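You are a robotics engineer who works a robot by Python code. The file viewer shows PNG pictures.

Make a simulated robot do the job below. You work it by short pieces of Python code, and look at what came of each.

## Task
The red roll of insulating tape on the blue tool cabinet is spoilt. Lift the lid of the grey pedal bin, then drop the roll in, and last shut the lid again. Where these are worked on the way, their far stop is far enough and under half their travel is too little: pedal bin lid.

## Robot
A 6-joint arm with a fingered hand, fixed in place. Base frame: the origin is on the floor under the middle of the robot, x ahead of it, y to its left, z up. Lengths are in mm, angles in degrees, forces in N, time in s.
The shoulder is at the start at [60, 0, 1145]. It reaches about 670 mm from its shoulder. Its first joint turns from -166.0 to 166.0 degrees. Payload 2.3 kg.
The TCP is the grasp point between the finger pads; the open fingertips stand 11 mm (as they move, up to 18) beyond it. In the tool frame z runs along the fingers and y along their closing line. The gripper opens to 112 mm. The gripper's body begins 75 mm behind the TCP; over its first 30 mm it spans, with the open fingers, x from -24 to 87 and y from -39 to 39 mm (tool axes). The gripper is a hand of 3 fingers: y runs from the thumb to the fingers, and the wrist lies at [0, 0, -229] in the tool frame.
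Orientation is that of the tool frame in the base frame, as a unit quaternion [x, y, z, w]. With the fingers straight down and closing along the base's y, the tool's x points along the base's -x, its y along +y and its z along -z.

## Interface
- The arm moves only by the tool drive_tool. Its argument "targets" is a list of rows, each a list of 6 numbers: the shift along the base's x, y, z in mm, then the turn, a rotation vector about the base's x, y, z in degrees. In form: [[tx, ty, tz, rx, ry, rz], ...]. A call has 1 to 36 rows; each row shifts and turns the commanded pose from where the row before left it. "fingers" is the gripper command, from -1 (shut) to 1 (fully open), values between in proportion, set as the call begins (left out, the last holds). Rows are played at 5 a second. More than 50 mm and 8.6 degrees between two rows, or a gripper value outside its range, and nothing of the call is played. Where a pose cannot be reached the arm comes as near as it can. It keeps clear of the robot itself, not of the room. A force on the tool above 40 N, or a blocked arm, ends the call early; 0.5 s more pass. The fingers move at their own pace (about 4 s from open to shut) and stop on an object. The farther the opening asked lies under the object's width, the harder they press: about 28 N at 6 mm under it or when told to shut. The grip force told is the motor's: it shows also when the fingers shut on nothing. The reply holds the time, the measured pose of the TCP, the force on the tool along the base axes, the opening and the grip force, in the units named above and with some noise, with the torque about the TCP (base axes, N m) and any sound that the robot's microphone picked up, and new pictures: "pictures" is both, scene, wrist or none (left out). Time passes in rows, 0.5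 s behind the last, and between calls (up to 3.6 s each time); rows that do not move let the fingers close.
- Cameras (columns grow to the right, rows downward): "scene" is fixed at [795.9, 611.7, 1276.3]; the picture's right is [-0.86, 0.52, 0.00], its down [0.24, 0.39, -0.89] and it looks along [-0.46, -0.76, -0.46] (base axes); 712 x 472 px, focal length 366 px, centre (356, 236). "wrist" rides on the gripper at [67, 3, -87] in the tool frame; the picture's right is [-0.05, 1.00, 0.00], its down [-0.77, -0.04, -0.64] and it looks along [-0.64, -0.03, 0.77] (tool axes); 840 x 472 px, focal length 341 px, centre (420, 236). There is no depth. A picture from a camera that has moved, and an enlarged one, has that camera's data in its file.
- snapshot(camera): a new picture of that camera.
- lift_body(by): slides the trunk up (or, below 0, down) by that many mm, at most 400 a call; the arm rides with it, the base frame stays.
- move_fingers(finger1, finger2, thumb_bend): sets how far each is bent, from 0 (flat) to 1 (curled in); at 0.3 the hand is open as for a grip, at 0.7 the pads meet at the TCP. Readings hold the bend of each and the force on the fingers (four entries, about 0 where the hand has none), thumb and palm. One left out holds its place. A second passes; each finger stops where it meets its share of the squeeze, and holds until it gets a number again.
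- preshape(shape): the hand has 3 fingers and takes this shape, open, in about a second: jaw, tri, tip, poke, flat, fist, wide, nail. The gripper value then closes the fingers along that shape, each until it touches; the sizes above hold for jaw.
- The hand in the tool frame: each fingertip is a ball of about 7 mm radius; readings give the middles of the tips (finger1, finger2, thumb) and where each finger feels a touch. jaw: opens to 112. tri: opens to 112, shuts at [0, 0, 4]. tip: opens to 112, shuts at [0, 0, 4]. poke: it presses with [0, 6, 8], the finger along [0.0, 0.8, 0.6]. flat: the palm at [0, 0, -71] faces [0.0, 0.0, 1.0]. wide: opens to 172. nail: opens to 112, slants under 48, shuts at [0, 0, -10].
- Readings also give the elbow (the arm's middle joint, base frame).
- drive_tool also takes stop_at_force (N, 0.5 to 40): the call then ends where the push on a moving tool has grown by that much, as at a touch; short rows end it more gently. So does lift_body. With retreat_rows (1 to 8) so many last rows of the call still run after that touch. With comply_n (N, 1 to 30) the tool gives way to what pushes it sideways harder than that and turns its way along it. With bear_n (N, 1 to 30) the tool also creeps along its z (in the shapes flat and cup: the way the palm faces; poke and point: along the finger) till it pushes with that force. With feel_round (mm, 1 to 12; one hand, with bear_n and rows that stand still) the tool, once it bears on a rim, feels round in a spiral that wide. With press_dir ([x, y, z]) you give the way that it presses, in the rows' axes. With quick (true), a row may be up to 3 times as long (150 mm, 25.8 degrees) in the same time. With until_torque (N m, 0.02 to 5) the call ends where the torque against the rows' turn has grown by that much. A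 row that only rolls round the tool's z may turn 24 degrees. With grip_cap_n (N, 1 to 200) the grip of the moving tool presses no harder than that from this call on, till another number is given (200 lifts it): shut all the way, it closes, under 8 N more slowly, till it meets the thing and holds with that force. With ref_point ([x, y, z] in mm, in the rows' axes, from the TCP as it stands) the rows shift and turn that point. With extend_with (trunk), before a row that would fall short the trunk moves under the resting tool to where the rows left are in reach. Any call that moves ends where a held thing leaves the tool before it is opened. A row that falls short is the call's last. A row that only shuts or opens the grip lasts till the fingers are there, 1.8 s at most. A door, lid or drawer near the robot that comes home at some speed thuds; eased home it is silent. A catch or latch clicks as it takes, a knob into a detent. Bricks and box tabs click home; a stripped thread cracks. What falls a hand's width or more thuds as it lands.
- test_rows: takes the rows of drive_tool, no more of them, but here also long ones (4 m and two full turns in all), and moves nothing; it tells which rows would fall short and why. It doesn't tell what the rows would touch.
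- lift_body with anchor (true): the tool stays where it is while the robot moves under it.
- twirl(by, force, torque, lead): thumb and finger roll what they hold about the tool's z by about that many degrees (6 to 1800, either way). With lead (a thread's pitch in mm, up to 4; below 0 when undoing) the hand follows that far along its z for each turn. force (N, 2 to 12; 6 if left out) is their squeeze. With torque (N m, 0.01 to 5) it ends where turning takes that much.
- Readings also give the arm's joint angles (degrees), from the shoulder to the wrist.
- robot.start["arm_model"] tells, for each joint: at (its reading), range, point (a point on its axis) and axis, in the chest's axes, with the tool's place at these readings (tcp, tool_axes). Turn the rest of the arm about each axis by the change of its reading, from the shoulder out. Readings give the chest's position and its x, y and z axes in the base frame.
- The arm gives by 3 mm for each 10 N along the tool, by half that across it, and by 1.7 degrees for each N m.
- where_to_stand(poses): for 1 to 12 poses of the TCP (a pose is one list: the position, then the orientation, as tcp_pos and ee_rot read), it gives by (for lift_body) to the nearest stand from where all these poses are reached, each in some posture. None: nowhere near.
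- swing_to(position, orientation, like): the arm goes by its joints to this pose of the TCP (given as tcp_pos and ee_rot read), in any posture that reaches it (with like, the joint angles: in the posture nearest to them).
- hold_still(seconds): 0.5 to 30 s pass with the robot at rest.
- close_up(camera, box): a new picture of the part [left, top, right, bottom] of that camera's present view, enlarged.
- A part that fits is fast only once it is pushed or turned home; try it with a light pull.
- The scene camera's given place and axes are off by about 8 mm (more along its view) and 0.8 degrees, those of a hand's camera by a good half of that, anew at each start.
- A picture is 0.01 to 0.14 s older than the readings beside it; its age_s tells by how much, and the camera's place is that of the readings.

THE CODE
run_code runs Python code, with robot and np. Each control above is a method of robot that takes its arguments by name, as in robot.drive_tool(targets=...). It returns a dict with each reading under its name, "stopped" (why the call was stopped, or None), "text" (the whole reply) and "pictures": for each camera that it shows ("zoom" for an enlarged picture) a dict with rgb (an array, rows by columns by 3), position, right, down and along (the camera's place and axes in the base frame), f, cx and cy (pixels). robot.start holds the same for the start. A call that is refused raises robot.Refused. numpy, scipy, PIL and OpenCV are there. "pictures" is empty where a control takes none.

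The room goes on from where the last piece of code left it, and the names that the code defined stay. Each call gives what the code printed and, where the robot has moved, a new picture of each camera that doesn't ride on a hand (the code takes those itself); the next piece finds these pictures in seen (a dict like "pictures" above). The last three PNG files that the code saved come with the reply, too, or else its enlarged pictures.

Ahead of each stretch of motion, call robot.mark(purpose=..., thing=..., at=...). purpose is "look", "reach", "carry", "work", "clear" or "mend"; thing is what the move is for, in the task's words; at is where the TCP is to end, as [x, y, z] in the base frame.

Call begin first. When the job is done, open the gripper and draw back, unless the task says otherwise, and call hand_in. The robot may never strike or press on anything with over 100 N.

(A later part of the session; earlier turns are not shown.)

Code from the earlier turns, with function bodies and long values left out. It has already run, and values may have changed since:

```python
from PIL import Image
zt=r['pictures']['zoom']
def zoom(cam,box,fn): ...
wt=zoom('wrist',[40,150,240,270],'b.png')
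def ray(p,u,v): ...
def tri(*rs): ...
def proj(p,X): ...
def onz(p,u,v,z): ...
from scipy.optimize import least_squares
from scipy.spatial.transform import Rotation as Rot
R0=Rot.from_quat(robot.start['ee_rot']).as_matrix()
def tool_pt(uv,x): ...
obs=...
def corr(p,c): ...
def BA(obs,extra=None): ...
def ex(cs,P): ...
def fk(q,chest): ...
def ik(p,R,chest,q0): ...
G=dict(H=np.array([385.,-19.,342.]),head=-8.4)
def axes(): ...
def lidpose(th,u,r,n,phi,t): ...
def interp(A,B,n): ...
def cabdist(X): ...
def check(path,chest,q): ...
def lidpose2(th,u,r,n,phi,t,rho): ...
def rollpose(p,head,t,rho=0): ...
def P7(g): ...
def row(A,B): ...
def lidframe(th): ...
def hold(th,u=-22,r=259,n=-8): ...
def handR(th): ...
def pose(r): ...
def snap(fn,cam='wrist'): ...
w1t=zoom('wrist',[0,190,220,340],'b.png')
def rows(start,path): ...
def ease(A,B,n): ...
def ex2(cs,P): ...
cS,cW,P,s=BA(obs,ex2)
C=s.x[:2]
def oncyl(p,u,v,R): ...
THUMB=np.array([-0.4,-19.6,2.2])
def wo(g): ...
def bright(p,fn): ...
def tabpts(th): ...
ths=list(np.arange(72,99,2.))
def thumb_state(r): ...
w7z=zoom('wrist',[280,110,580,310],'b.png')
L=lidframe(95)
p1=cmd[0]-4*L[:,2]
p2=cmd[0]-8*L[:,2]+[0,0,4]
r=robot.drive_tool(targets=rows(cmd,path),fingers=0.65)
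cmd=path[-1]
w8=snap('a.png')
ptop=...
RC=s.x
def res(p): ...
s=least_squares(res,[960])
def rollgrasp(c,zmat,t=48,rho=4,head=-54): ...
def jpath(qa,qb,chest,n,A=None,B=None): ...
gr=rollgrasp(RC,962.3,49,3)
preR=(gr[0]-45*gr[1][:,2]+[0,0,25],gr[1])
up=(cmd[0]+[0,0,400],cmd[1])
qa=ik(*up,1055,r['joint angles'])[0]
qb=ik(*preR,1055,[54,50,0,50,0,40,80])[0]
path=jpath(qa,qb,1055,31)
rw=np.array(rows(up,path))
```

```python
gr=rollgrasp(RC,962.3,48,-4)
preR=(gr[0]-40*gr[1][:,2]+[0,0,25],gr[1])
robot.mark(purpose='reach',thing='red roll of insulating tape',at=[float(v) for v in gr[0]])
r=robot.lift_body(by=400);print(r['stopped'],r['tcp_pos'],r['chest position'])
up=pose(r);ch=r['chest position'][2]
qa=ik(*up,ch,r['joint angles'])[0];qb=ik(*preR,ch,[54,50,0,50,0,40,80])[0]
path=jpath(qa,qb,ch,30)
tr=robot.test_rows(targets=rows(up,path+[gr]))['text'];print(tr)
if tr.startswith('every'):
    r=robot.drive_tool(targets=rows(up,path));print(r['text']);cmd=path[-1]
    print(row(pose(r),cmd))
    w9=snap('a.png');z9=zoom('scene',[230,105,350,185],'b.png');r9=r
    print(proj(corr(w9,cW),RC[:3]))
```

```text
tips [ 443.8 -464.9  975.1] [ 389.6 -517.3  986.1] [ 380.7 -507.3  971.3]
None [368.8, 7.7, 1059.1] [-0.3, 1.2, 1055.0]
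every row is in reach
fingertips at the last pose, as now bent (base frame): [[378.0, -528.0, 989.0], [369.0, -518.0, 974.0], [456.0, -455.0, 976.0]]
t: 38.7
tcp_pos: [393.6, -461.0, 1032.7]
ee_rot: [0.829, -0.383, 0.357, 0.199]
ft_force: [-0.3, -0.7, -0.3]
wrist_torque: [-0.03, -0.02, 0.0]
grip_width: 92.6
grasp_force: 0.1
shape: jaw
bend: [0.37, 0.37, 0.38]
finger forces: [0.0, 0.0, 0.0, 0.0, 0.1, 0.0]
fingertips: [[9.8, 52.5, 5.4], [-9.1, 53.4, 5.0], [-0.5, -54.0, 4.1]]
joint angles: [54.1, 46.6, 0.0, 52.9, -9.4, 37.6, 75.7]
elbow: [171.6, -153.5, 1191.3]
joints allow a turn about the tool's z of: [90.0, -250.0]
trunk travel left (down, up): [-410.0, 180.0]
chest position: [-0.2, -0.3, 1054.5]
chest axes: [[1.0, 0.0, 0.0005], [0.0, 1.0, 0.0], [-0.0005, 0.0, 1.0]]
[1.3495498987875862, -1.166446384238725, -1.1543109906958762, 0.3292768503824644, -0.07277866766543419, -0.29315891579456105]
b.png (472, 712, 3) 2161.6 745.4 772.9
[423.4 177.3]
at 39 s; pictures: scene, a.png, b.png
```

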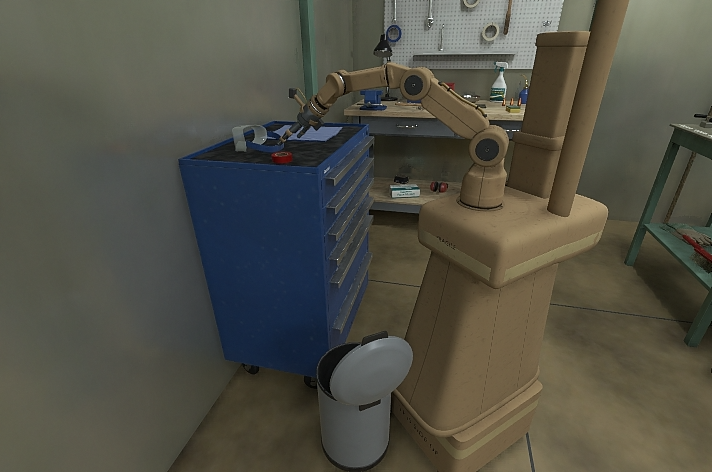

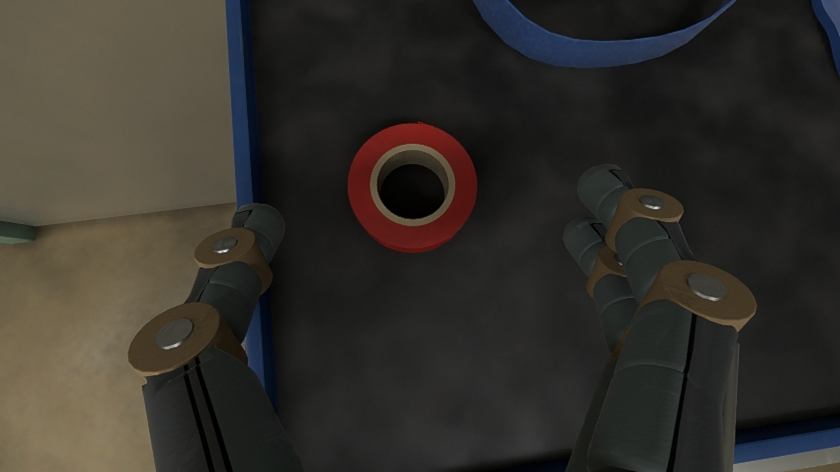

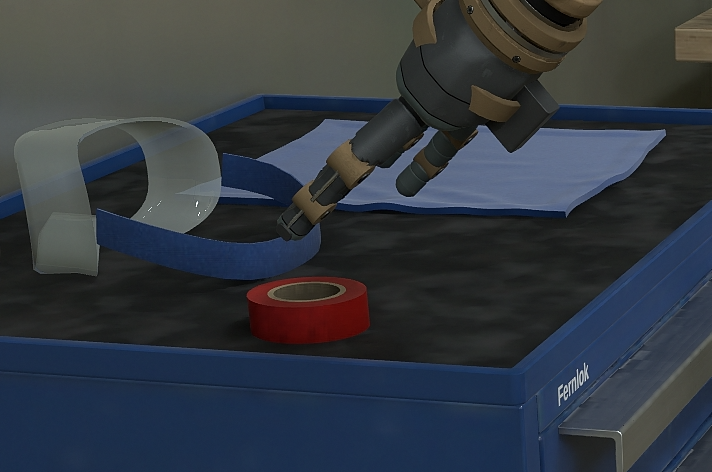

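```python
obs['roll']=obs['roll'][:3]+[('w',w9,(412.8,185.0)),('s',z9,(306,291))]
p9,R9=pose(r9);tips9=[p9+R9@np.array(t) for t in r9['fingertips']]
print([proj(corr(z9,cS),t) for t in tips9],[proj(corr(w9,cW),t) for t in tips9])
def ex3(cs,P):
    o=ex2(cs,P)
    for t,uv in zip(tips9[1:],[(409,183),(290,226)]): o+=list((proj(corr(z9,cs['s']),t)-uv)/3)
    return o
cS2,cW2,P2,s=BA(obs,ex3)
print(np.round(cS2,2).tolist(),np.round(cW2,2).tolist(),s.cost)
n='roll';print(P2[n],[np.round(proj(corr(p,cW2 if k=='w' else cS2),P2[n])-uv,1).tolist() for k,p,uv in obs[n]],P2['tab-'])
print([proj(corr(z9,cS2),t) for t in tips9],[proj(corr(w9,cW2),t) for t in tips9])
for zz in(978,981,984):
    e=[onz(corr(w9,cW2),*uv,zz) for uv in[(347.5,186),(477.5,186),(412.8,185)]];print(zz,e[2],np.linalg.norm(e[0]-e[1]))
o,d=ray(corr(z9,cS2),247,298);o2,d2=ray(corr(z9,cS2),368,291);print('dia by scene',np.linalg.norm(d-d2)*np.linalg.norm(P2['roll']-o))
print(tri(ray(corr(w9,cW2),412.8,185),ray(corr(z9,cS2),306,291)))
```

```text
[array([383.7, 163.4]), array([408.9, 190.5]), array([295.7, 233. ])] [array([595.4, 184.2]), array([583.2, 232. ]), array([268.3, 226.2])]
[0.89, -1.91, 15.07, 0.22, -0.68, 0.27] [-3.36, -0.51, 4.14, 0.13, 0.3, -0.04] 13.40589014644633
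[ 414.8 -484.2  979.3] [[3.8, -0.0], [0.2, 0.0], [-1.2, 3.6], [2.8, -0.6], [0.6, 0.8]] [ 312.5 -278.5  358.5]
[array([382.1, 157.2]), array([407.4, 184.5]), array([293.1, 227. ])] [array([598.5, 187. ]), array([585.5, 235.9]), array([261.6, 229. ])]
978 [ 415.9 -483.5  978. ] 63.027132811475674
981 [ 415.4 -482.7  981. ] 61.84402636103125
984 [ 414.8 -482.   984. ] 60.660919910586735
dia by scene 62.46157129345887
(array([ 415.5, -483. ,  980. ]), [np.float64(0.017934795786466784), np.float64(0.017934795786366135)])
at 39 s; pictures: none, as the robot has not moved
```

```python
gr=rollgrasp([415.7,-483.2],961.7,48,-4)
path=ease(cmd,gr,6)
r=robot.drive_tool(targets=rows(cmd,path),stop_at_force=3,fingers=0.42);print(r['text']);cmd=gr
print(row(pose(r),gr))
w10=snap('a.png');z10=zoom('scene',[250,125,320,175],'b.png')
```

```text
tips [ 445.7 -460.2  974.5] [ 391.5 -512.6  985.5] [ 382.6 -502.7  970.7]
t: 41.5
tcp_pos: [414.5, -482.2, 980.4]
ee_rot: [0.83, -0.382, 0.356, 0.197]
ft_force: [0.7, -0.1, -0.5]
wrist_torque: [-0.02, -0.02, 0.03]
grip_width: 75.5
grasp_force: 0.0
shape: jaw
bend: [0.42, 0.42, 0.43]
finger forces: [0.0, 0.0, 0.0, 0.0, 0.0, 0.0]
fingertips: [[9.8, 46.5, 4.2], [-10.2, 46.3, 4.4], [-0.4, -46.5, 2.8]]
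joint angles: [53.5, 61.0, 0.0, 38.7, -10.2, 37.3, 76.8]
elbow: [187.5, -175.1, 1140.1]
joints allow a turn about the tool's z of: [90.0, -250.0]
trunk travel left (down, up): [-410.0, 180.0]
chest position: [-0.0, -0.4, 1054.5]
chest axes: [[1.0, 0.0, 0.0004], [0.0, 1.0, 0.0001], [-0.0004, -0.0001, 1.0]]
[-0.17817153495457205, 0.6506162534859641, -1.2195352450501105, 0.11359070295508716, -0.1425426355580396, -0.49126424195216084]
b.png (472, 712, 3) 3458.6 1026.2 1047.8
at 42 s; pictures: scene, a.png, b.png
```

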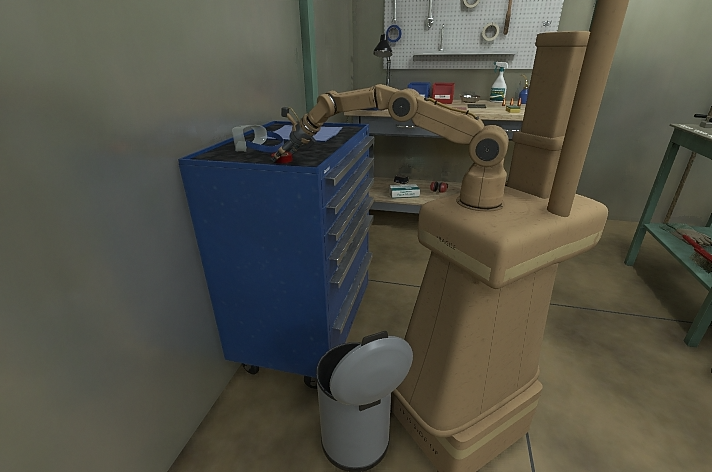

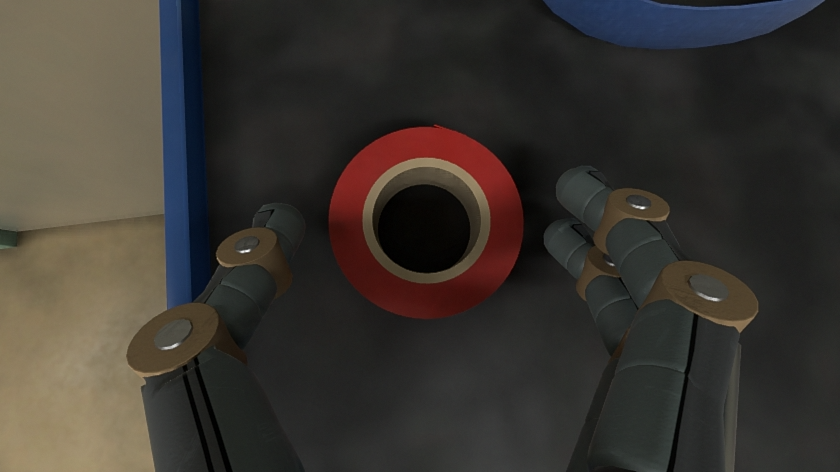

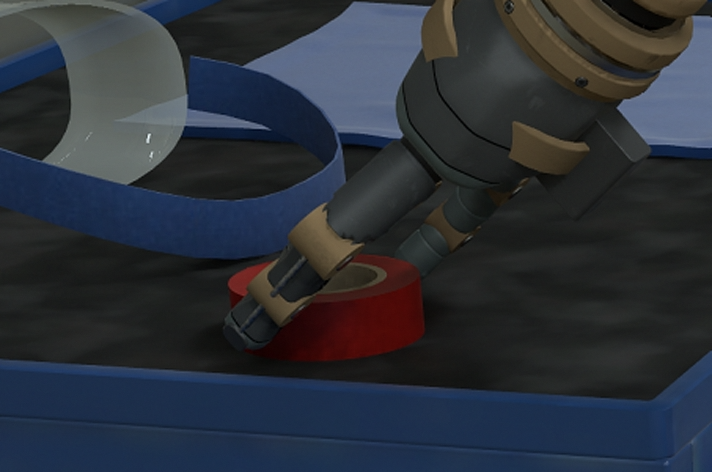

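```python
r=robot.drive_tool(targets=[[0.6,-0.8,-1.5,0,0,0]]+[[0]*6]*5,fingers=-0.3,grip_cap_n=12);print(r['text'])
cmd=(cmd[0]+[0.6,-0.8,-1.5],cmd[1])
w11=snap('a.png');z11=zoom('scene',[250,125,320,175],'b.png')
```

```text
t: 43.0
tcp_pos: [415.0, -484.4, 979.5]
ee_rot: [0.829, -0.383, 0.356, 0.199]
ft_force: [-1.2, -0.1, 0.8]
mean force: [-0.02, 0.07, 0.69]
wrist_torque: [-0.01, 0.04, -0.02]
grip_width: 52.3
grasp_force: 11.9
shape: jaw
bend: [0.55, 0.51, 0.5]
finger forces: [4.8, 6.5, 0.0, 0.1, 11.2, 0.0]
fingertips: [[10.5, 27.7, 3.9], [-10.5, 34.3, 4.5], [0.1, -35.9, 3.6]]
touch: [[6.1, 28.2, 10.8], [-9.0, 30.1, 4.9], [-0.3, -30.6, 3.8]]
joint angles: [53.5, 61.8, 0.0, 37.6, -10.3, 37.7, 76.7]
elbow: [189.4, -173.2, 1137.6]
joints allow a turn about the tool's z of: [90.0, -250.0]
trunk travel left (down, up): [-410.0, 180.0]
chest position: [-0.1, -0.3, 1054.5]
chest axes: [[1.0, 0.0, 0.0005], [0.0, 1.0, 0.0], [-0.0005, 0.0, 1.0]]
b.png (472, 712, 3) 3458.6 1026.2 1047.8
at 43 s; pictures: scene, a.png, b.png
```

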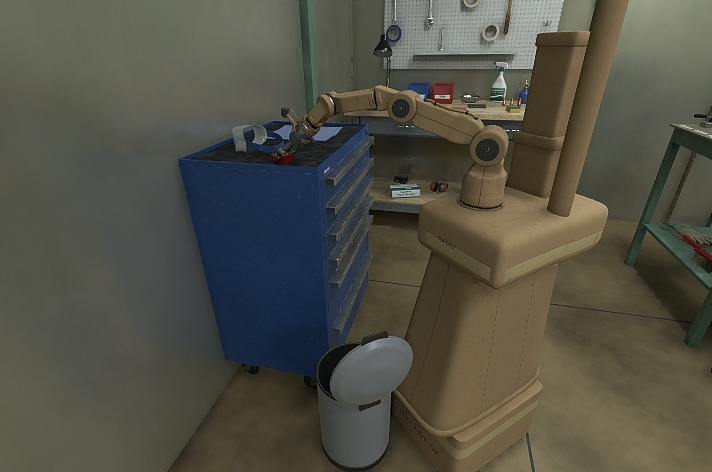

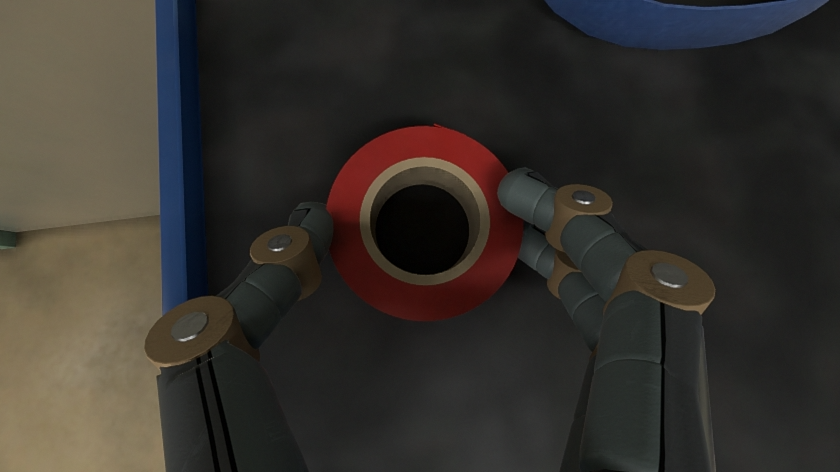

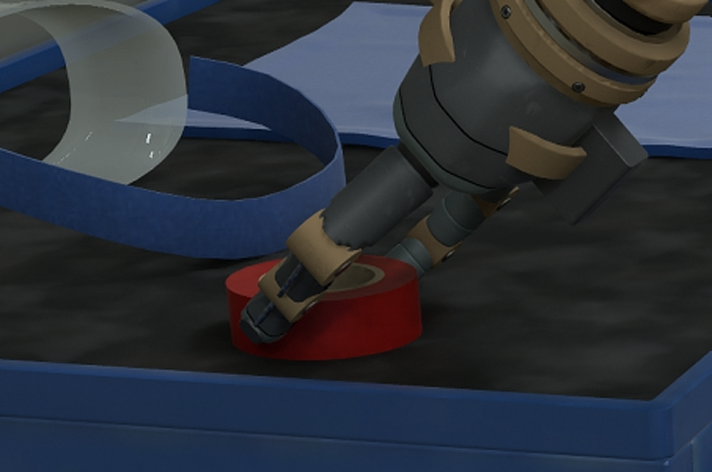

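```python
DROP=np.array([364.,-146.,320.])
robot.mark(purpose='carry',thing='red roll of insulating tape',at=DROP.tolist())
path=[(cmd[0]+np.array(d,float),cmd[1]) for d in[(0,0,4),(0,0,12),(-1,2,23),(-3,6,35),(-6,12,46)]]
r=robot.drive_tool(targets=rows(cmd,path));print(r['text']);cmd=path[-1]
w12=snap('a.png');z12=zoom('scene',[250,110,330,175],'b.png')
ch=r['chest position'][2]
top=rollpose([358,-150,1030],60,6)
qa=ik(*cmd,ch,r['joint angles'])[0];qb,e=ik(*top,ch,[27,10,0,80,-30,90,-30]);print(qa,qb,e)
path=jpath(qa,qb,ch,22)
check(path[::2],ch,qa)
rw=np.array(rows(cmd,path));print(np.linalg.norm(rw[:,:3],axis=1).max(),np.linalg.norm(rw[:,3:],axis=1).max())
```

```text
t: 44.6
tcp_pos: [408.4, -470.7, 1025.5]
ee_rot: [0.829, -0.382, 0.357, 0.199]
ft_force: [0.4, 0.2, 0.2]
wrist_torque: [0.02, -0.01, -0.03]
grip_width: 52.0
grasp_force: 11.9
shape: jaw
bend: [0.55, 0.51, 0.5]
finger forces: [4.6, 6.5, 0.0, 0.1, 11.3, 0.0]
fingertips: [[10.5, 27.7, 3.9], [-10.5, 34.3, 4.5], [0.1, -35.9, 3.6]]
touch: [[5.6, 27.8, 10.9], [-8.1, 30.3, 4.8], [-0.3, -31.1, 3.6]]
joint angles: [53.2, 53.8, 0.0, 41.0, -12.0, 43.1, 75.6]
elbow: [183.0, -161.3, 1166.7]
joints allow a turn about the tool's z of: [90.0, -250.0]
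trunk travel left (down, up): [-410.0, 180.0]
chest position: [-0.0, -0.4, 1054.5]
chest axes: [[1.0, 0.0, 0.0004], [0.0, 1.0, 0.0001], [-0.0004, -0.0001, 1.0]]
b.png (472, 712, 3) 2660.5 835.3 915.0
[ 53.2  53.2   0.   42.4 -11.9  42.3  76.3] [ 30.8  23.4   0.   73.3 -24.9 100.3 -32.4] 1.6952942650769275e-13
[ 410.1 -465.4 1022.9] [ 52.8  52.7  42.9 -12.1  43.3  74.5] err 0.0 hand 29 wrist 211 elbow 317
[ 414.8 -440.3 1019.2] [ 51.   50.2  45.5 -13.2  48.1  65.5] err 0.0 hand 24 wrist 220 elbow 326
[ 418.1 -409.  1015.8] [ 48.7  47.2  48.5 -14.5  53.9  54.6] err 0.0 hand 19 wrist 230 elbow 337
[ 418.7 -376.9 1013.5] [ 46.5  44.2  51.6 -15.8  59.7  43.7] err 0.0 hand 20 wrist 241 elbow 348
[ 416.8 -344.1 1012.3] [ 44.2  41.2  54.7 -17.1  65.5  32.8] err 0.0 hand 31 wrist 251 elbow 360
[ 412.4 -311.1 1012.3] [ 42.   38.3  57.8 -18.4  71.3  22. ] err 0.0 hand 35 wrist 262 elbow 373
[ 405.6 -278.  1013.5] [ 39.7  35.3  60.9 -19.7  77.1  11.1] err 0.0 hand 43 wrist 274 elbow 385
[ 396.6 -245.2 1015.9] [ 37.5  32.3  64.  -21.   82.9   0.2] err 0.0 hand 59 wrist 287 elbow 398
[ 385.6 -212.7 1019.5] [ 35.2  29.3  67.1 -22.3  88.7 -10.7] err 0.0 hand 84 wrist 299 elbow 411
[ 372.6 -181.  1024.2] [ 33.   26.3  70.2 -23.6  94.5 -21.5] err 0.0 hand 114 wrist 312 elbow 423
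[ 360.5 -155.1 1029. ] [ 31.1  23.9  72.8 -24.7  99.4 -30.6] err 0.0 hand 141 wrist 323 elbow 434
17.362018575854112 5.937590559347119
at 45 s; pictures: scene, a.png, b.png
```

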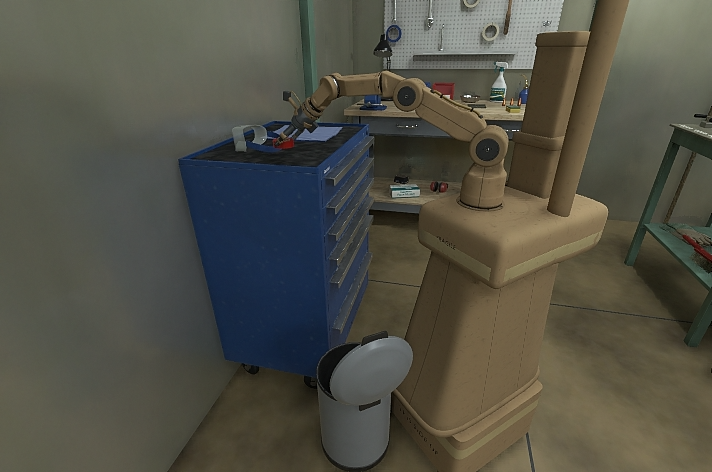

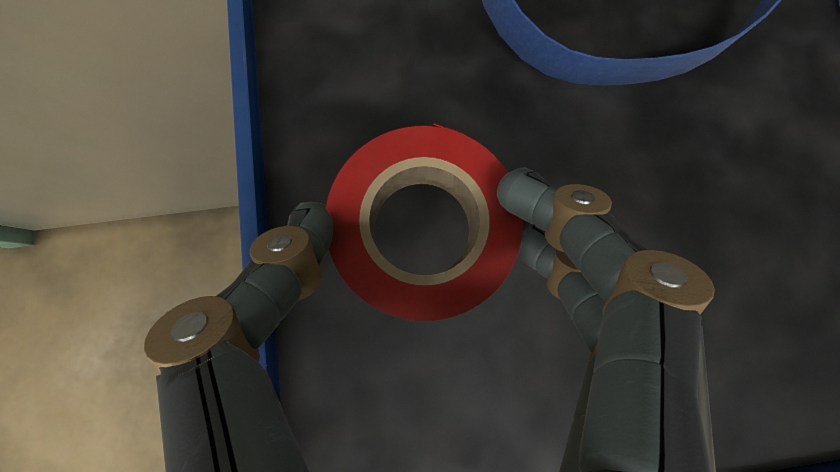

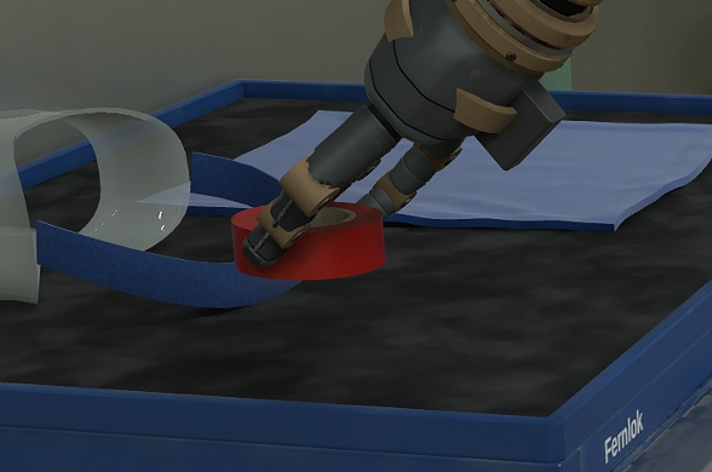

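```python
path=jpath(qa,qb,ch,20)
path=[(np.array([p[0],p[1],cmd[0][2]+(1030-cmd[0][2])*(i+1)/20+14*np.sin(np.pi*(i+1)/20)]),R) for i,(p,R) in enumerate(path)]
tr=robot.test_rows(targets=rows(cmd,path))['text'];print(tr)
assert tr.startswith('every')
r=robot.drive_tool(targets=rows(cmd,path));print(r['stopped'],r['tcp_pos'],r['grip_width'],r['finger forces']);cmd=path[-1]
assert r['stopped'] is None and r['grip_width']>45
r=robot.lift_body(by=-400);print(r['text']);cmd=pose(r)
w13=snap('a.png')
ch=r['chest position'][2]
drop=rollpose(DROP,150,0)
path=ease(cmd,drop,15)
check(path[::2],ch,r['joint angles'])
print(robot.test_rows(targets=rows(cmd,path))['text'])
rw=np.array(rows(cmd,path));print(np.linalg.norm(rw[:,:3],axis=1).max(),np.linalg.norm(rw[:,3:],axis=1).max())
import cv2
im=w13['rgb'].copy()
for t in np.radians(np.arange(0,360,10)):
    uv=proj(corr(w13,cW),[C[0]+124*np.cos(t),C[1]+124*np.sin(t),353]);cv2.circle(im,tuple(int(v) for v in uv),1,(0,255,0),-1)
Image.fromarray(im).save('a.png')
```

```text
every row is in reach
fingertips at the last pose, as now bent (base frame): [[387.0, -155.0, 1029.0], [383.0, -175.0, 1027.0], [327.0, -132.0, 1029.0]]
None [358.0, -150.2, 1030.6] 52.0 [4.9, 6.4, 0.0, 0.0, 11.3, 0.0]
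t: 54.8
tcp_pos: [358.1, -150.4, 631.7]
ee_rot: [0.863, 0.502, 0.046, -0.028]
ft_force: [0.4, 0.3, -0.4]
wrist_torque: [-0.04, -0.02, -0.01]
grip_width: 52.0
grasp_force: 12.1
shape: jaw
bend: [0.55, 0.51, 0.5]
finger forces: [4.9, 6.3, 0.0, 0.0, 11.3, 0.0]
fingertips: [[10.5, 27.7, 3.9], [-10.5, 34.3, 4.5], [0.1, -35.9, 3.6]]
touch: [[6.6, 28.1, 10.4], [-7.6, 29.6, 5.4], [0.1, -30.7, 2.8]]
joint angles: [31.1, 24.1, 0.0, 72.1, -25.1, 101.3, -33.5]
elbow: [165.2, -61.5, 851.3]
trunk travel left (down, up): [-10.0, 580.0]
chest position: [-0.7, 1.8, 656.0]
chest axes: [[1.0, 0.0, 0.0004], [0.0, 1.0, -0.0006], [-0.0004, 0.0006, 1.0]]
[ 358.3 -150.3  623.7] [ 30.8  23.8  74.7 -23.9  98.2 -34.4] err 0.0 hand 120 wrist 150 elbow 307
[ 359.  -149.7  583.7] [ 30.2  25.5  82.8 -19.5  86.2 -41.1] err 0.0 hand 127 wrist 151 elbow 303
[ 359.9 -149.   535.8] [ 29.3  29.4  89.7 -15.4  73.1 -50. ] err 0.0 hand 139 wrist 154 elbow 293
[ 360.8 -148.4  487.8] [ 28.5  35.   94.  -12.3  61.2 -59.3] err 0.0 hand 140 wrist 158 elbow 280
[ 361.7 -147.7  439.9] [ 27.6  42.1  95.9  -9.8  50.3 -68.8] err 0.0 hand 133 wrist 162 elbow 267
[ 362.6 -147.   391.9] [ 26.7  50.3  95.5  -8.2  40.6 -78.4] err 0.0 hand 128 wrist 166 elbow 254
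[ 363.5 -146.3  344. ] [ 25.9  59.5  92.7  -7.5  32.4 -88.1] err 0.0 hand 127 wrist 171 elbow 245
[ 364. -146.  320.] [ 25.6  64.5  90.4  -7.4  29.  -92.9] err 0.0 hand 128 wrist 174 elbow 241
every row is in reach
fingertips at the last pose, as now bent (base frame): [[369.0, -117.0, 315.0], [390.0, -122.0, 315.0], [346.0, -178.0, 316.0]]
23.983606333932926 6.907297796449726
at 55 s; pictures: scene, a.png
```

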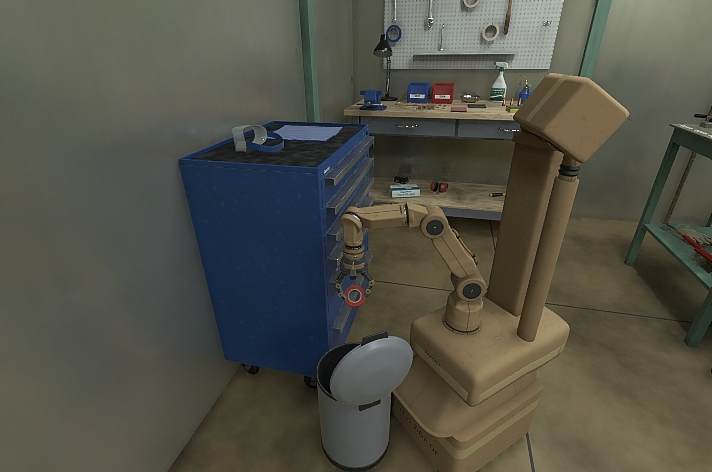

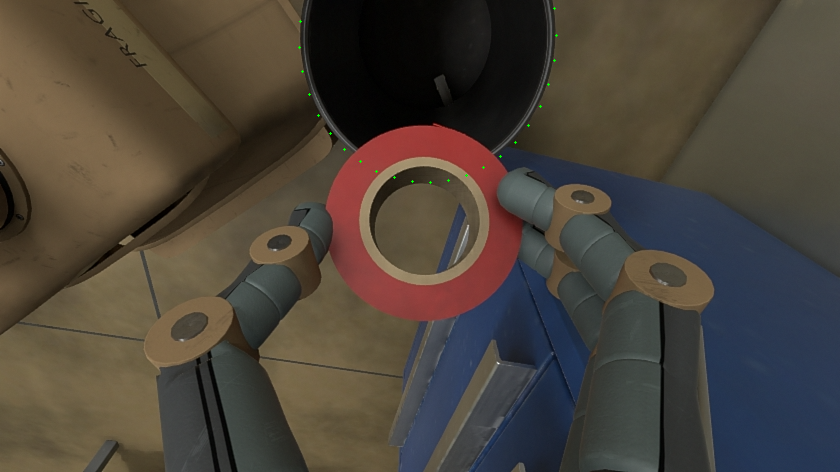

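```python
r=robot.drive_tool(targets=rows(cmd,path));print(r['stopped'],r['tcp_pos'],r['grip_width'],r['ft_force']);cmd=path[-1]
assert r['stopped'] is None
w14=snap('a.png')
r=robot.drive_tool(targets=[[0]*6],fingers=0.45);print(r['text'])
w15=snap('b.png');bright(w15,'b.png')
```

```text
None [365.5, -146.1, 318.6] 52.0 [-0.6, 0.3, 0.1]
t: 59.8
tcp_pos: [365.7, -146.1, 318.8]
ee_rot: [0.259, 0.966, 0.004, -0.002]
ft_force: [0.4, 1.0, -0.5]
mean force: [-0.12, 0.07, 0.02]
wrist_torque: [-0.01, -0.01, 0.01]
grip_width: 78.7
grasp_force: 0.1
shape: jaw
bend: [0.41, 0.41, 0.42]
finger forces: [0.1, 0.0, 0.0, 0.1, 0.0, 0.0]
fingertips: [[9.7, 46.9, 5.2], [-10.3, 47.2, 5.3], [-0.6, -47.8, 3.7]]
joint angles: [25.9, 65.2, 0.0, 88.8, -6.9, 30.4, -94.3]
elbow: [259.1, -97.6, 723.4]
joints allow a turn about the tool's z of: [260.0, -80.0]
trunk travel left (down, up): [-10.0, 580.0]
chest position: [-0.6, 1.8, 656.3]
chest axes: [[1.0, 0.0, 0.0002], [0.0, 1.0, -0.0006], [-0.0002, 0.0006, 1.0]]
heard: thud
at 60 s; pictures: scene, a.png, b.png
```

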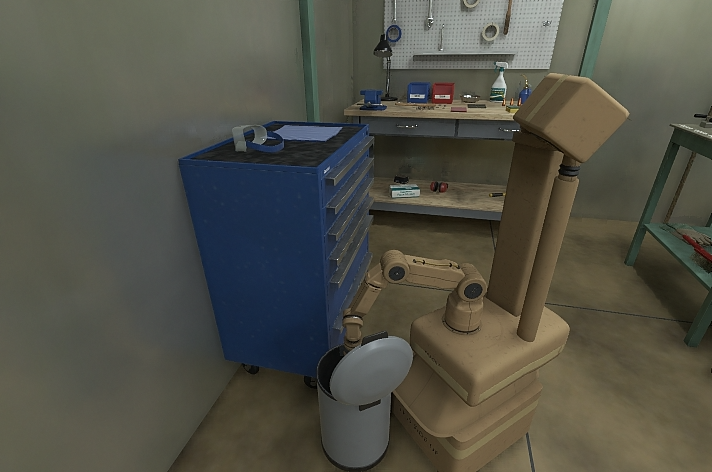

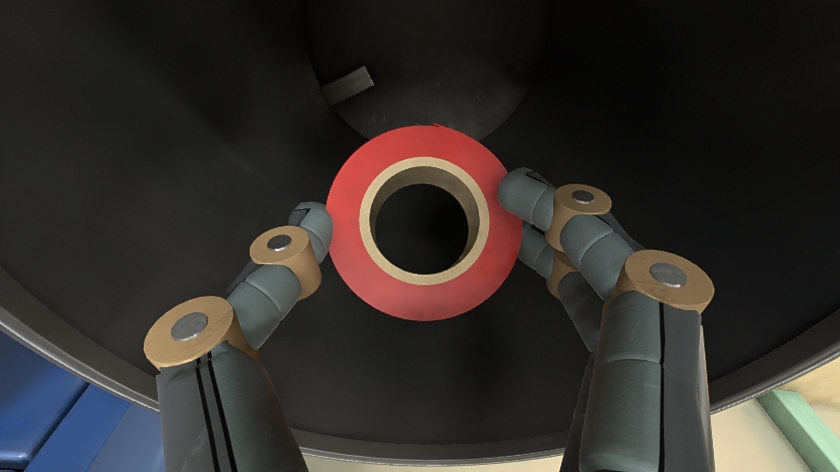

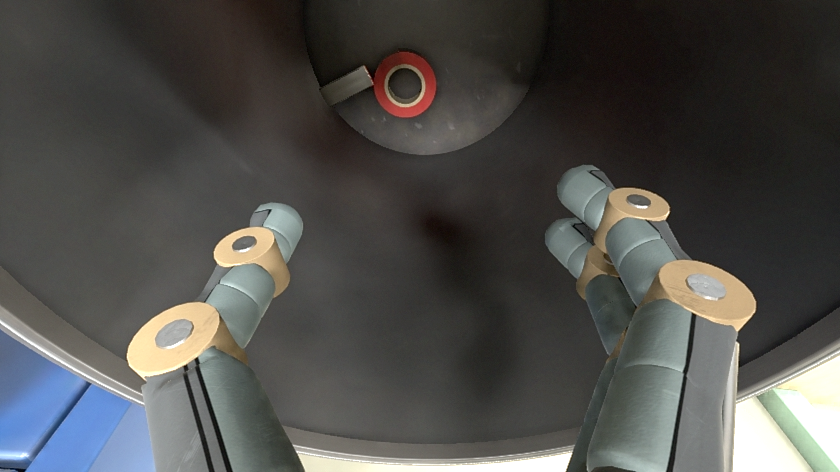

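```python
tgt=hold(95,u=-20,r=256.5,n=-16)
preL=hold(95,u=-20,r=256.5+36,n=-16)
ctrl=np.array([cmd[0],cmd[0]+[0,-5,300],preL[0]+[-3,-130,50],preL[0]+[0,-8,45],preL[0]])
from math import comb
def bez(ctrl,A,B,n):
    s=np.linspace(0,1,400);k=len(ctrl)-1
    X=sum(comb(k,i)*((1-s)**(k-i)*s**i)[:,None]*ctrl[i] for i in range(k+1))
    L=np.r_[0,np.cumsum(np.linalg.norm(np.diff(X,axis=0),axis=1))];L/=L[-1]
    v=np.minimum(np.minimum(np.arange(n)+1,(n-np.arange(n))*0.6),3.);S=np.cumsum(v)/v.sum()
    rv=Rot.from_matrix(B@A.T).as_rotvec()
    return [(np.array([np.interp(t,L,X[:,j]) for j in range(3)]),Rot.from_rotvec(rv*t).as_matrix()@A) for t in S]
path=bez(ctrl,cmd[1],preL[1],18)
Lf=lidframe(95)
lidpts=np.array([G['H']+Lf@np.array([rr*np.cos(t),123+rr*np.sin(t),0]) for rr in(40,80,105,125) for t in np.radians(np.arange(0,360,5))]+[G['H']+Lf@np.array([u,rr,n]) for u in range(-34,35,4) for rr in(255,267.5) for n in(0,5)])
hp=np.array([[x,y,z] for x in(-10,10) for y in(-47,-20,20,47) for z in(5,-40)]+[[77,3,-87],[0,39,-90]])
print([round(np.linalg.norm((p+hp@R.T)[:,None]-lidpts,axis=2).min()) for p,R in path])
tr=robot.test_rows(targets=rows(cmd,path+[tgt]))['text'];print(tr)
assert tr.startswith('every') and min(np.linalg.norm((p+hp@R.T)[:,None]-lidpts,axis=2).min() for p,R in path)>20
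robot.mark(purpose='reach',thing='pedal bin lid',at=[float(v) for v in tgt[0]])
r=robot.drive_tool(targets=rows(cmd,path),fingers=-0.55,grip_cap_n=200);print(r['text']);cmd=path[-1]
print(row(pose(r),cmd))
w16=snap('a.png');print([proj(corr(w16,cW),t) for t in tabpts(95)])
```

```text
[81, 80, 82, 84, 86, 88, 88, 84, 81, 74, 67, 52, 40, 37, 38, 31, 27, 24]
every row is in reach
fingertips at the last pose, as now bent (base frame): [[370.0, 53.0, 591.0], [389.0, 50.0, 597.0], [358.0, -39.0, 613.0]]
t: 63.9
tcp_pos: [368.2, 10.8, 642.2]
ee_rot: [0.101, 0.981, -0.109, 0.128]
ft_force: [0.0, -0.1, 0.4]
wrist_torque: [0.03, -0.01, 0.0]
grip_width: 25.2
grasp_force: 0.0
shape: jaw
bend: [0.61, 0.61, 0.61]
finger forces: [0.0, 0.0, 0.0, 0.0, 0.0, 0.0]
fingertips: [[10.5, 18.7, 4.2], [-10.5, 19.3, 3.7], [0.1, -19.6, 2.8]]
joint angles: [-14.1, 5.7, 0.0, 98.0, -40.8, 79.8, -81.1]
elbow: [112.9, 11.4, 879.8]
joints allow a turn about the tool's z of: [250.0, -90.0]
trunk travel left (down, up): [-10.0, 580.0]
chest position: [-0.8, 2.2, 656.3]
chest axes: [[1.0, 0.0, 0.0006], [0.0, 1.0, -0.0013], [-0.0006, 0.0013, 1.0]]
[0.473728311678542, 0.5417254436250314, 1.8197821434657726, -0.16380226620882343, -0.14360234702248909, 0.12629582159595032]
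[array([437.5, 141.1]), array([449.9, 252.4])]
at 64 s; pictures: scene, a.png
```

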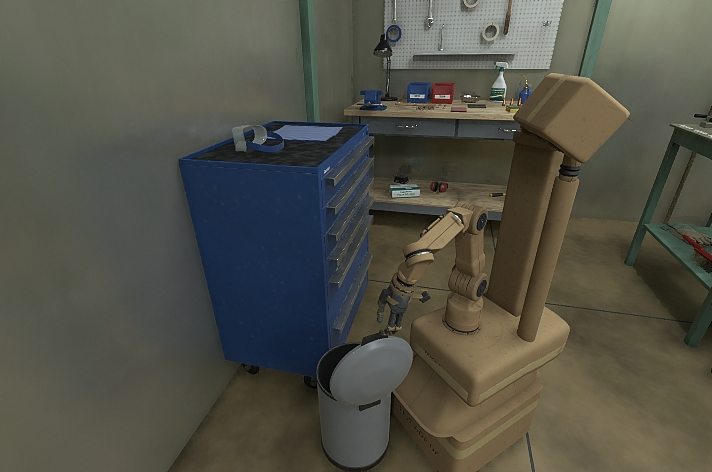

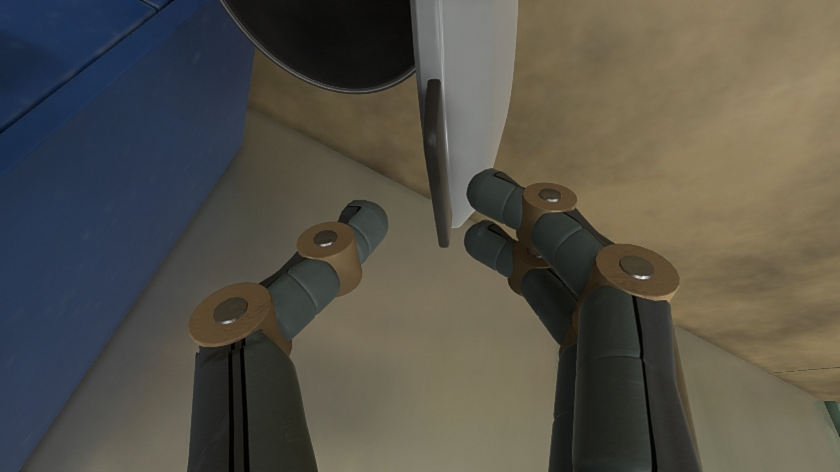

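```python
off=np.array([0,0,0.5])
robot.mark(purpose='work',thing='pedal bin lid',at=[float(v) for v in hold(0,u=-21,r=258,n=-13)[0]])
path=[wo(hold(95,u=-20,r=256.5+d,n=-16)) for d in(30,20,10,3)]
path+=[wo(hold(94.5,u=-20,r=256.5,n=-16))]
path+=[wo(hold(t,u=-20,r=256.5,n=-7)) for t in(91.3,89.7,88,86,84,82,79.5,77,74,71,68,65,62,60)]
r=robot.drive_tool(targets=rows(cmd,path));print(r['text']);cmd=path[-1]
print(row(pose(r),cmd),thumb_state(r))
w17z=zoom('wrist',[280,110,580,310],'b.png');bright(w17z,'b.png');print([proj(corr(w17z,cW),t) for t in tabpts(60)])
```

```text
t: 68.3
tcp_pos: [356.2, -135.9, 578.1]
ee_rot: [0.337, 0.919, 0.092, 0.183]
ft_force: [0.9, -0.4, 0.1]
wrist_torque: [0.02, -0.03, 0.02]
grip_width: 25.2
grasp_force: 0.2
shape: jaw
bend: [0.61, 0.61, 0.61]
finger forces: [0.0, 0.0, 0.1, 0.1, 0.7, 0.0]
fingertips: [[10.5, 18.7, 4.2], [-9.8, 19.4, 4.6], [0.1, -19.6, 2.8]]
touch: [-, -, [1.4, -16.5, -2.2]]
joint angles: [35.7, 7.4, 0.0, 115.5, 11.0, 48.7, -113.9]
elbow: [108.8, -37.3, 881.2]
joints allow a turn about the tool's z of: [280.0, -60.0]
trunk travel left (down, up): [-10.0, 580.0]
chest position: [-0.8, 1.8, 656.3]
chest axes: [[1.0, 0.0, 0.0007], [0.0, 1.0, -0.0007], [-0.0007, 0.0007, 1.0]]
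[-1.2240948952198778, 0.5104673665839812, 1.6237247131358572, -0.030167830375085358, 0.2269862886291246, 0.08667801086279482] (np.float64(59.80065022549883), np.float64(255.76029815161425), np.float64(-18.71100266029844))
b.png (472, 840, 3) 804.8 396.4 297.4
[array([257.9, 296.1]), array([501. , 428.6])]
at 68 s; pictures: scene, b.png
```

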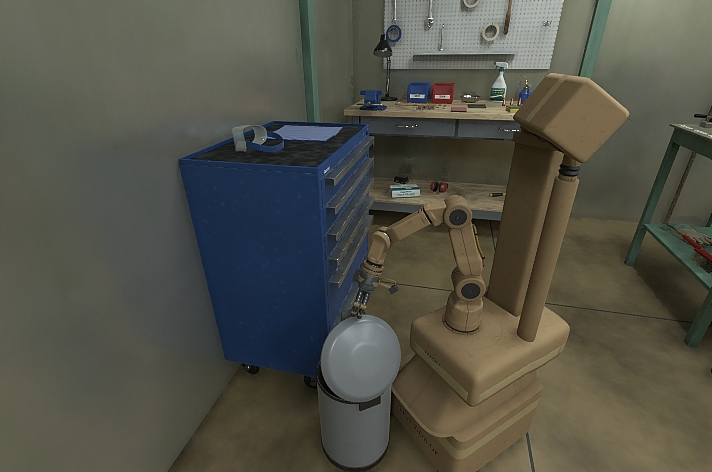

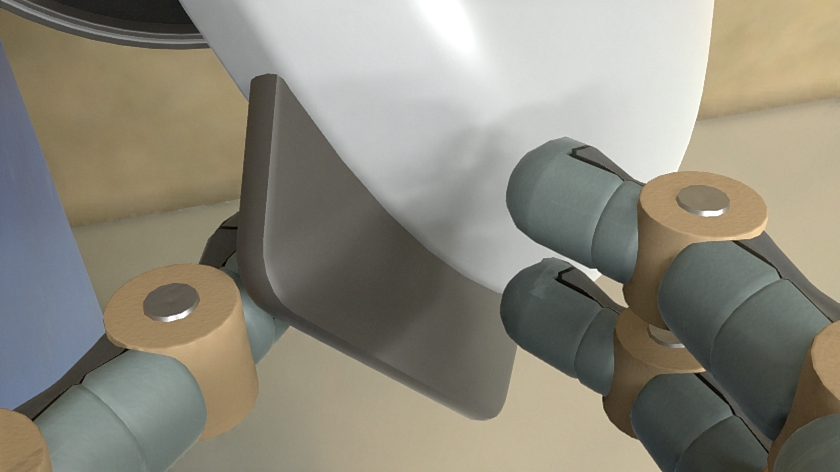

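```python
off=np.array([-1,1.,1.])
ths=[58,55,51,47,43,39,35,31,27,23,19,15,11.5,8.5,6,4.2,2.9,1.9,1.0,0.3]
path=[wo(hold(t,u=-21+t/60,r=258-1.5*t/60,n=-7)) for t in ths]+[wo(hold(0,u=-21,r=258,n=n)) for n in(-8.5,-11,-13)]
r=robot.drive_tool(targets=rows(cmd,path));print(r['text']);cmd=path[-1]
print(row(pose(r),cmd),thumb_state(r))
w18z=zoom('wrist',[280,110,580,310],'b.png');bright(w18z,'b.png');print([proj(corr(w18z,cW),t) for t in tabpts(0)])
z18=zoom('scene',[300,330,420,420],'c.png')
```

```text
t: 73.2
tcp_pos: [336.3, -276.2, 357.8]
ee_rot: [0.648, 0.604, 0.405, 0.226]
ft_force: [0.0, 0.8, -0.5]
wrist_torque: [0.01, 0.01, 0.0]
grip_width: 25.0
grasp_force: 0.1
shape: jaw
bend: [0.61, 0.61, 0.61]
finger forces: [0.0, 0.1, 0.0, 0.0, 0.0, 0.0]
fingertips: [[10.5, 18.7, 4.2], [-9.8, 19.4, 4.6], [0.1, -19.6, 2.8]]
joint angles: [73.7, 78.1, 0.0, 80.7, 59.9, 66.8, -155.0]
elbow: [126.5, -220.4, 671.9]
joints allow a turn about the tool's z of: [320.0, -10.0]
trunk travel left (down, up): [-10.0, 580.0]
chest position: [-0.9, 1.4, 656.4]
chest axes: [[1.0, 0.0, 0.0008], [0.0, 1.0, 0.0001], [-0.0008, -0.0001, 1.0]]
[-1.2275967826761303, 1.1578913867501797, -0.1673052436349849, 0.05510777483109151, 0.2907941898094328, -0.11029572742725859] (np.float64(-1.0758154715625012), np.float64(258.4211490417268), np.float64(-20.66988237254921))
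b.png (472, 840, 3) 804.8 396.4 297.4
[array([300. , 398.1]), array([571.3, 227.2])]
c.png (472, 712, 3) 1921.4 335.0 -493.0
at 73 s; pictures: scene, b.png, c.png
```

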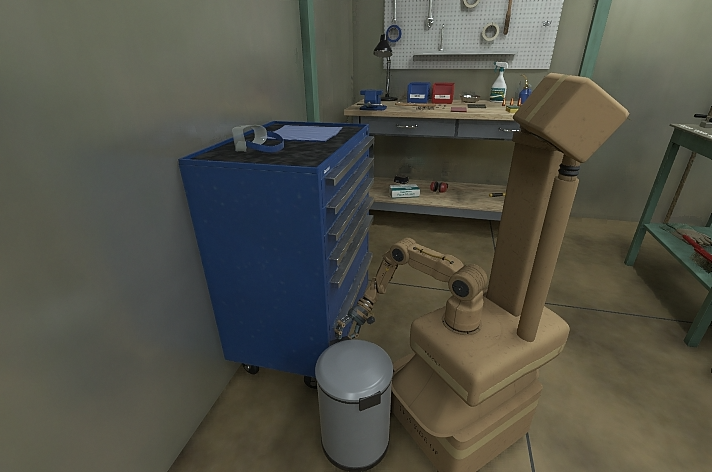

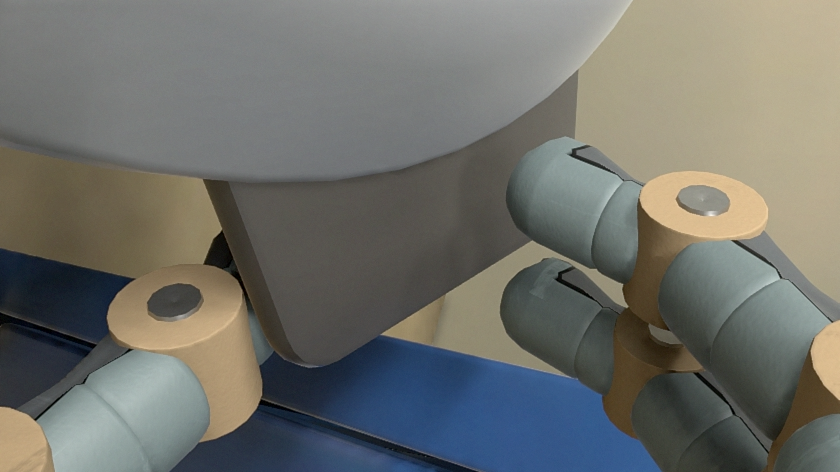

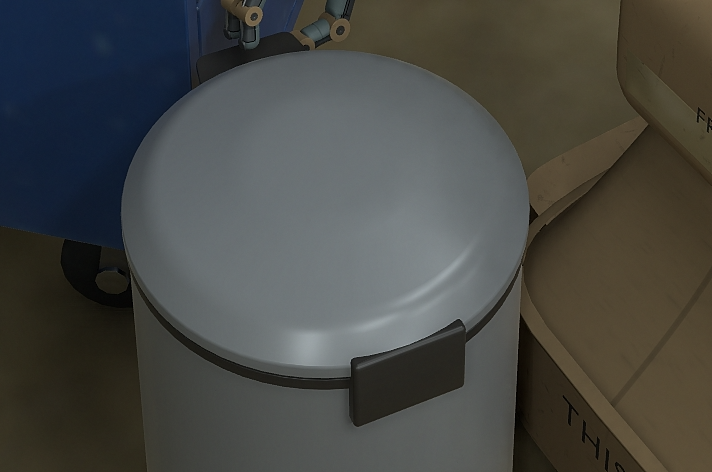

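```python
a,f=axes()
endR=Rot.from_rotvec(Rot.from_matrix(R0@cmd[1].T).as_rotvec()*0.4).as_matrix()@cmd[1]
end=(np.array([262.,-200.,550.]),endR)
path=[(cmd[0]-d*a+[0,0,h],cmd[1]) for d,h in((7,0),(19,0),(33,1),(46,6),(56,18))]
path+=[interp(path[-1],end,100)[k] for k in(9,22,36,50,64,78,90,99)]
tr=robot.test_rows(targets=rows(cmd,path))['text'];print(tr)
assert tr.startswith('every')
robot.mark(purpose='clear',thing='pedal bin lid',at=end[0].tolist())
r=robot.drive_tool(targets=rows(cmd,path),fingers=1);print(r['text']);cmd=path[-1]
w19=snap('a.png');print([proj(corr(w19,cW),t) for t in tabpts(0)])
z19=zoom('scene',[300,330,420,420],'b.png');z20=zoom('scene',[210,105,350,185],'c.png')
```

```text
every row is in reach
fingertips at the last pose, as now bent (base frame): [[270.0, -182.0, 557.0], [283.0, -198.0, 556.0], [250.0, -209.0, 535.0]]
t: 76.2
tcp_pos: [262.6, -201.2, 549.4]
ee_rot: [0.427, 0.851, 0.268, 0.148]
ft_force: [0.3, -0.2, 0.4]
wrist_torque: [0.02, 0.02, 0.02]
grip_width: 111.5
grasp_force: 0.1
shape: jaw
bend: [0.29, 0.3, 0.29]
finger forces: [0.0, 0.0, 0.1, 0.1, 0.0, 0.1]
fingertips: [[10.3, 62.8, 3.4], [-10.5, 63.7, 4.1], [0.2, -62.5, 4.7]]
joint angles: [71.4, 22.5, 0.0, 110.0, 17.1, 75.9, -151.7]
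elbow: [98.6, -110.4, 851.9]
joints allow a turn about the tool's z of: [320.0, -20.0]
trunk travel left (down, up): [-10.0, 580.0]
chest position: [-1.0, 1.6, 656.3]
chest axes: [[1.0, 0.0, 0.0009], [0.0, 1.0, -0.0004], [-0.0009, 0.0004, 1.0]]
[array([287.7, 201.5]), array([348.8, 223.5])]
b.png (472, 712, 3) 1921.4 335.0 -493.0
c.png (472, 712, 3) 1863.3 742.5 698.8
at 76 s; pictures: scene, a.png, b.png, c.png
```

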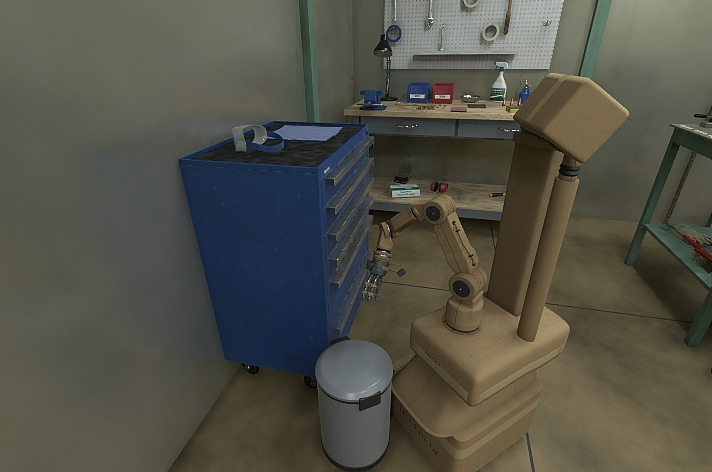

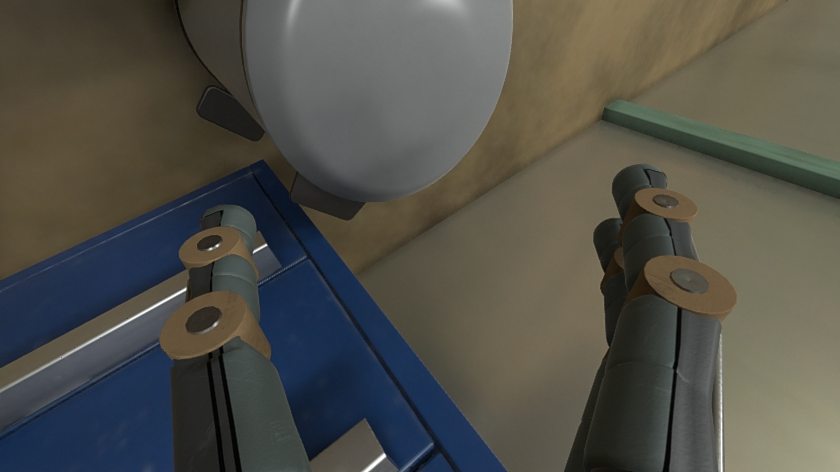

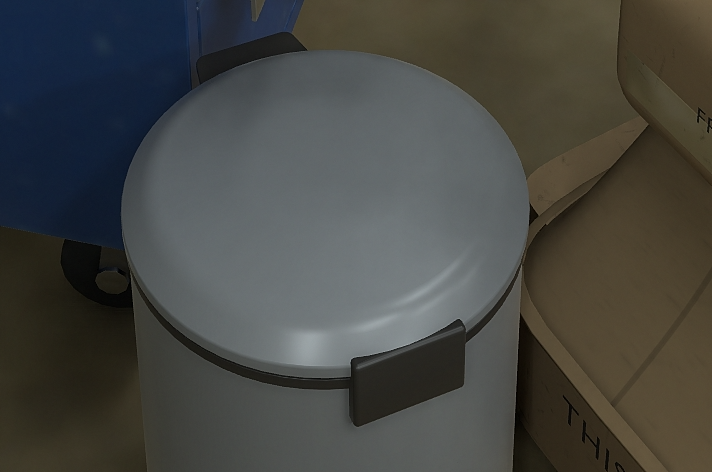

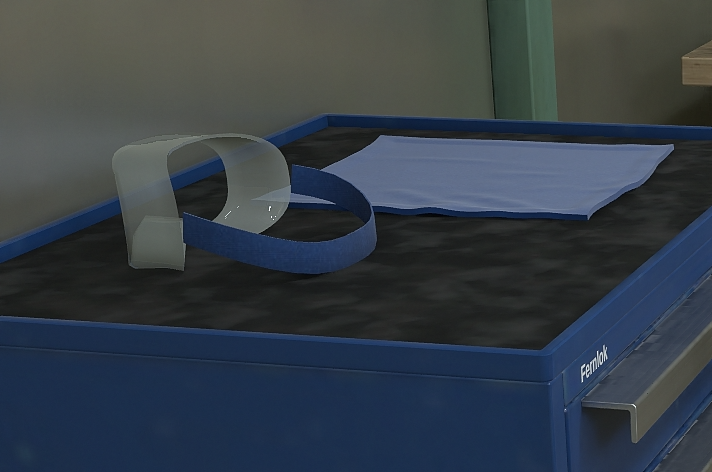

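Request:
hand_in()

```text
Handed in.
```

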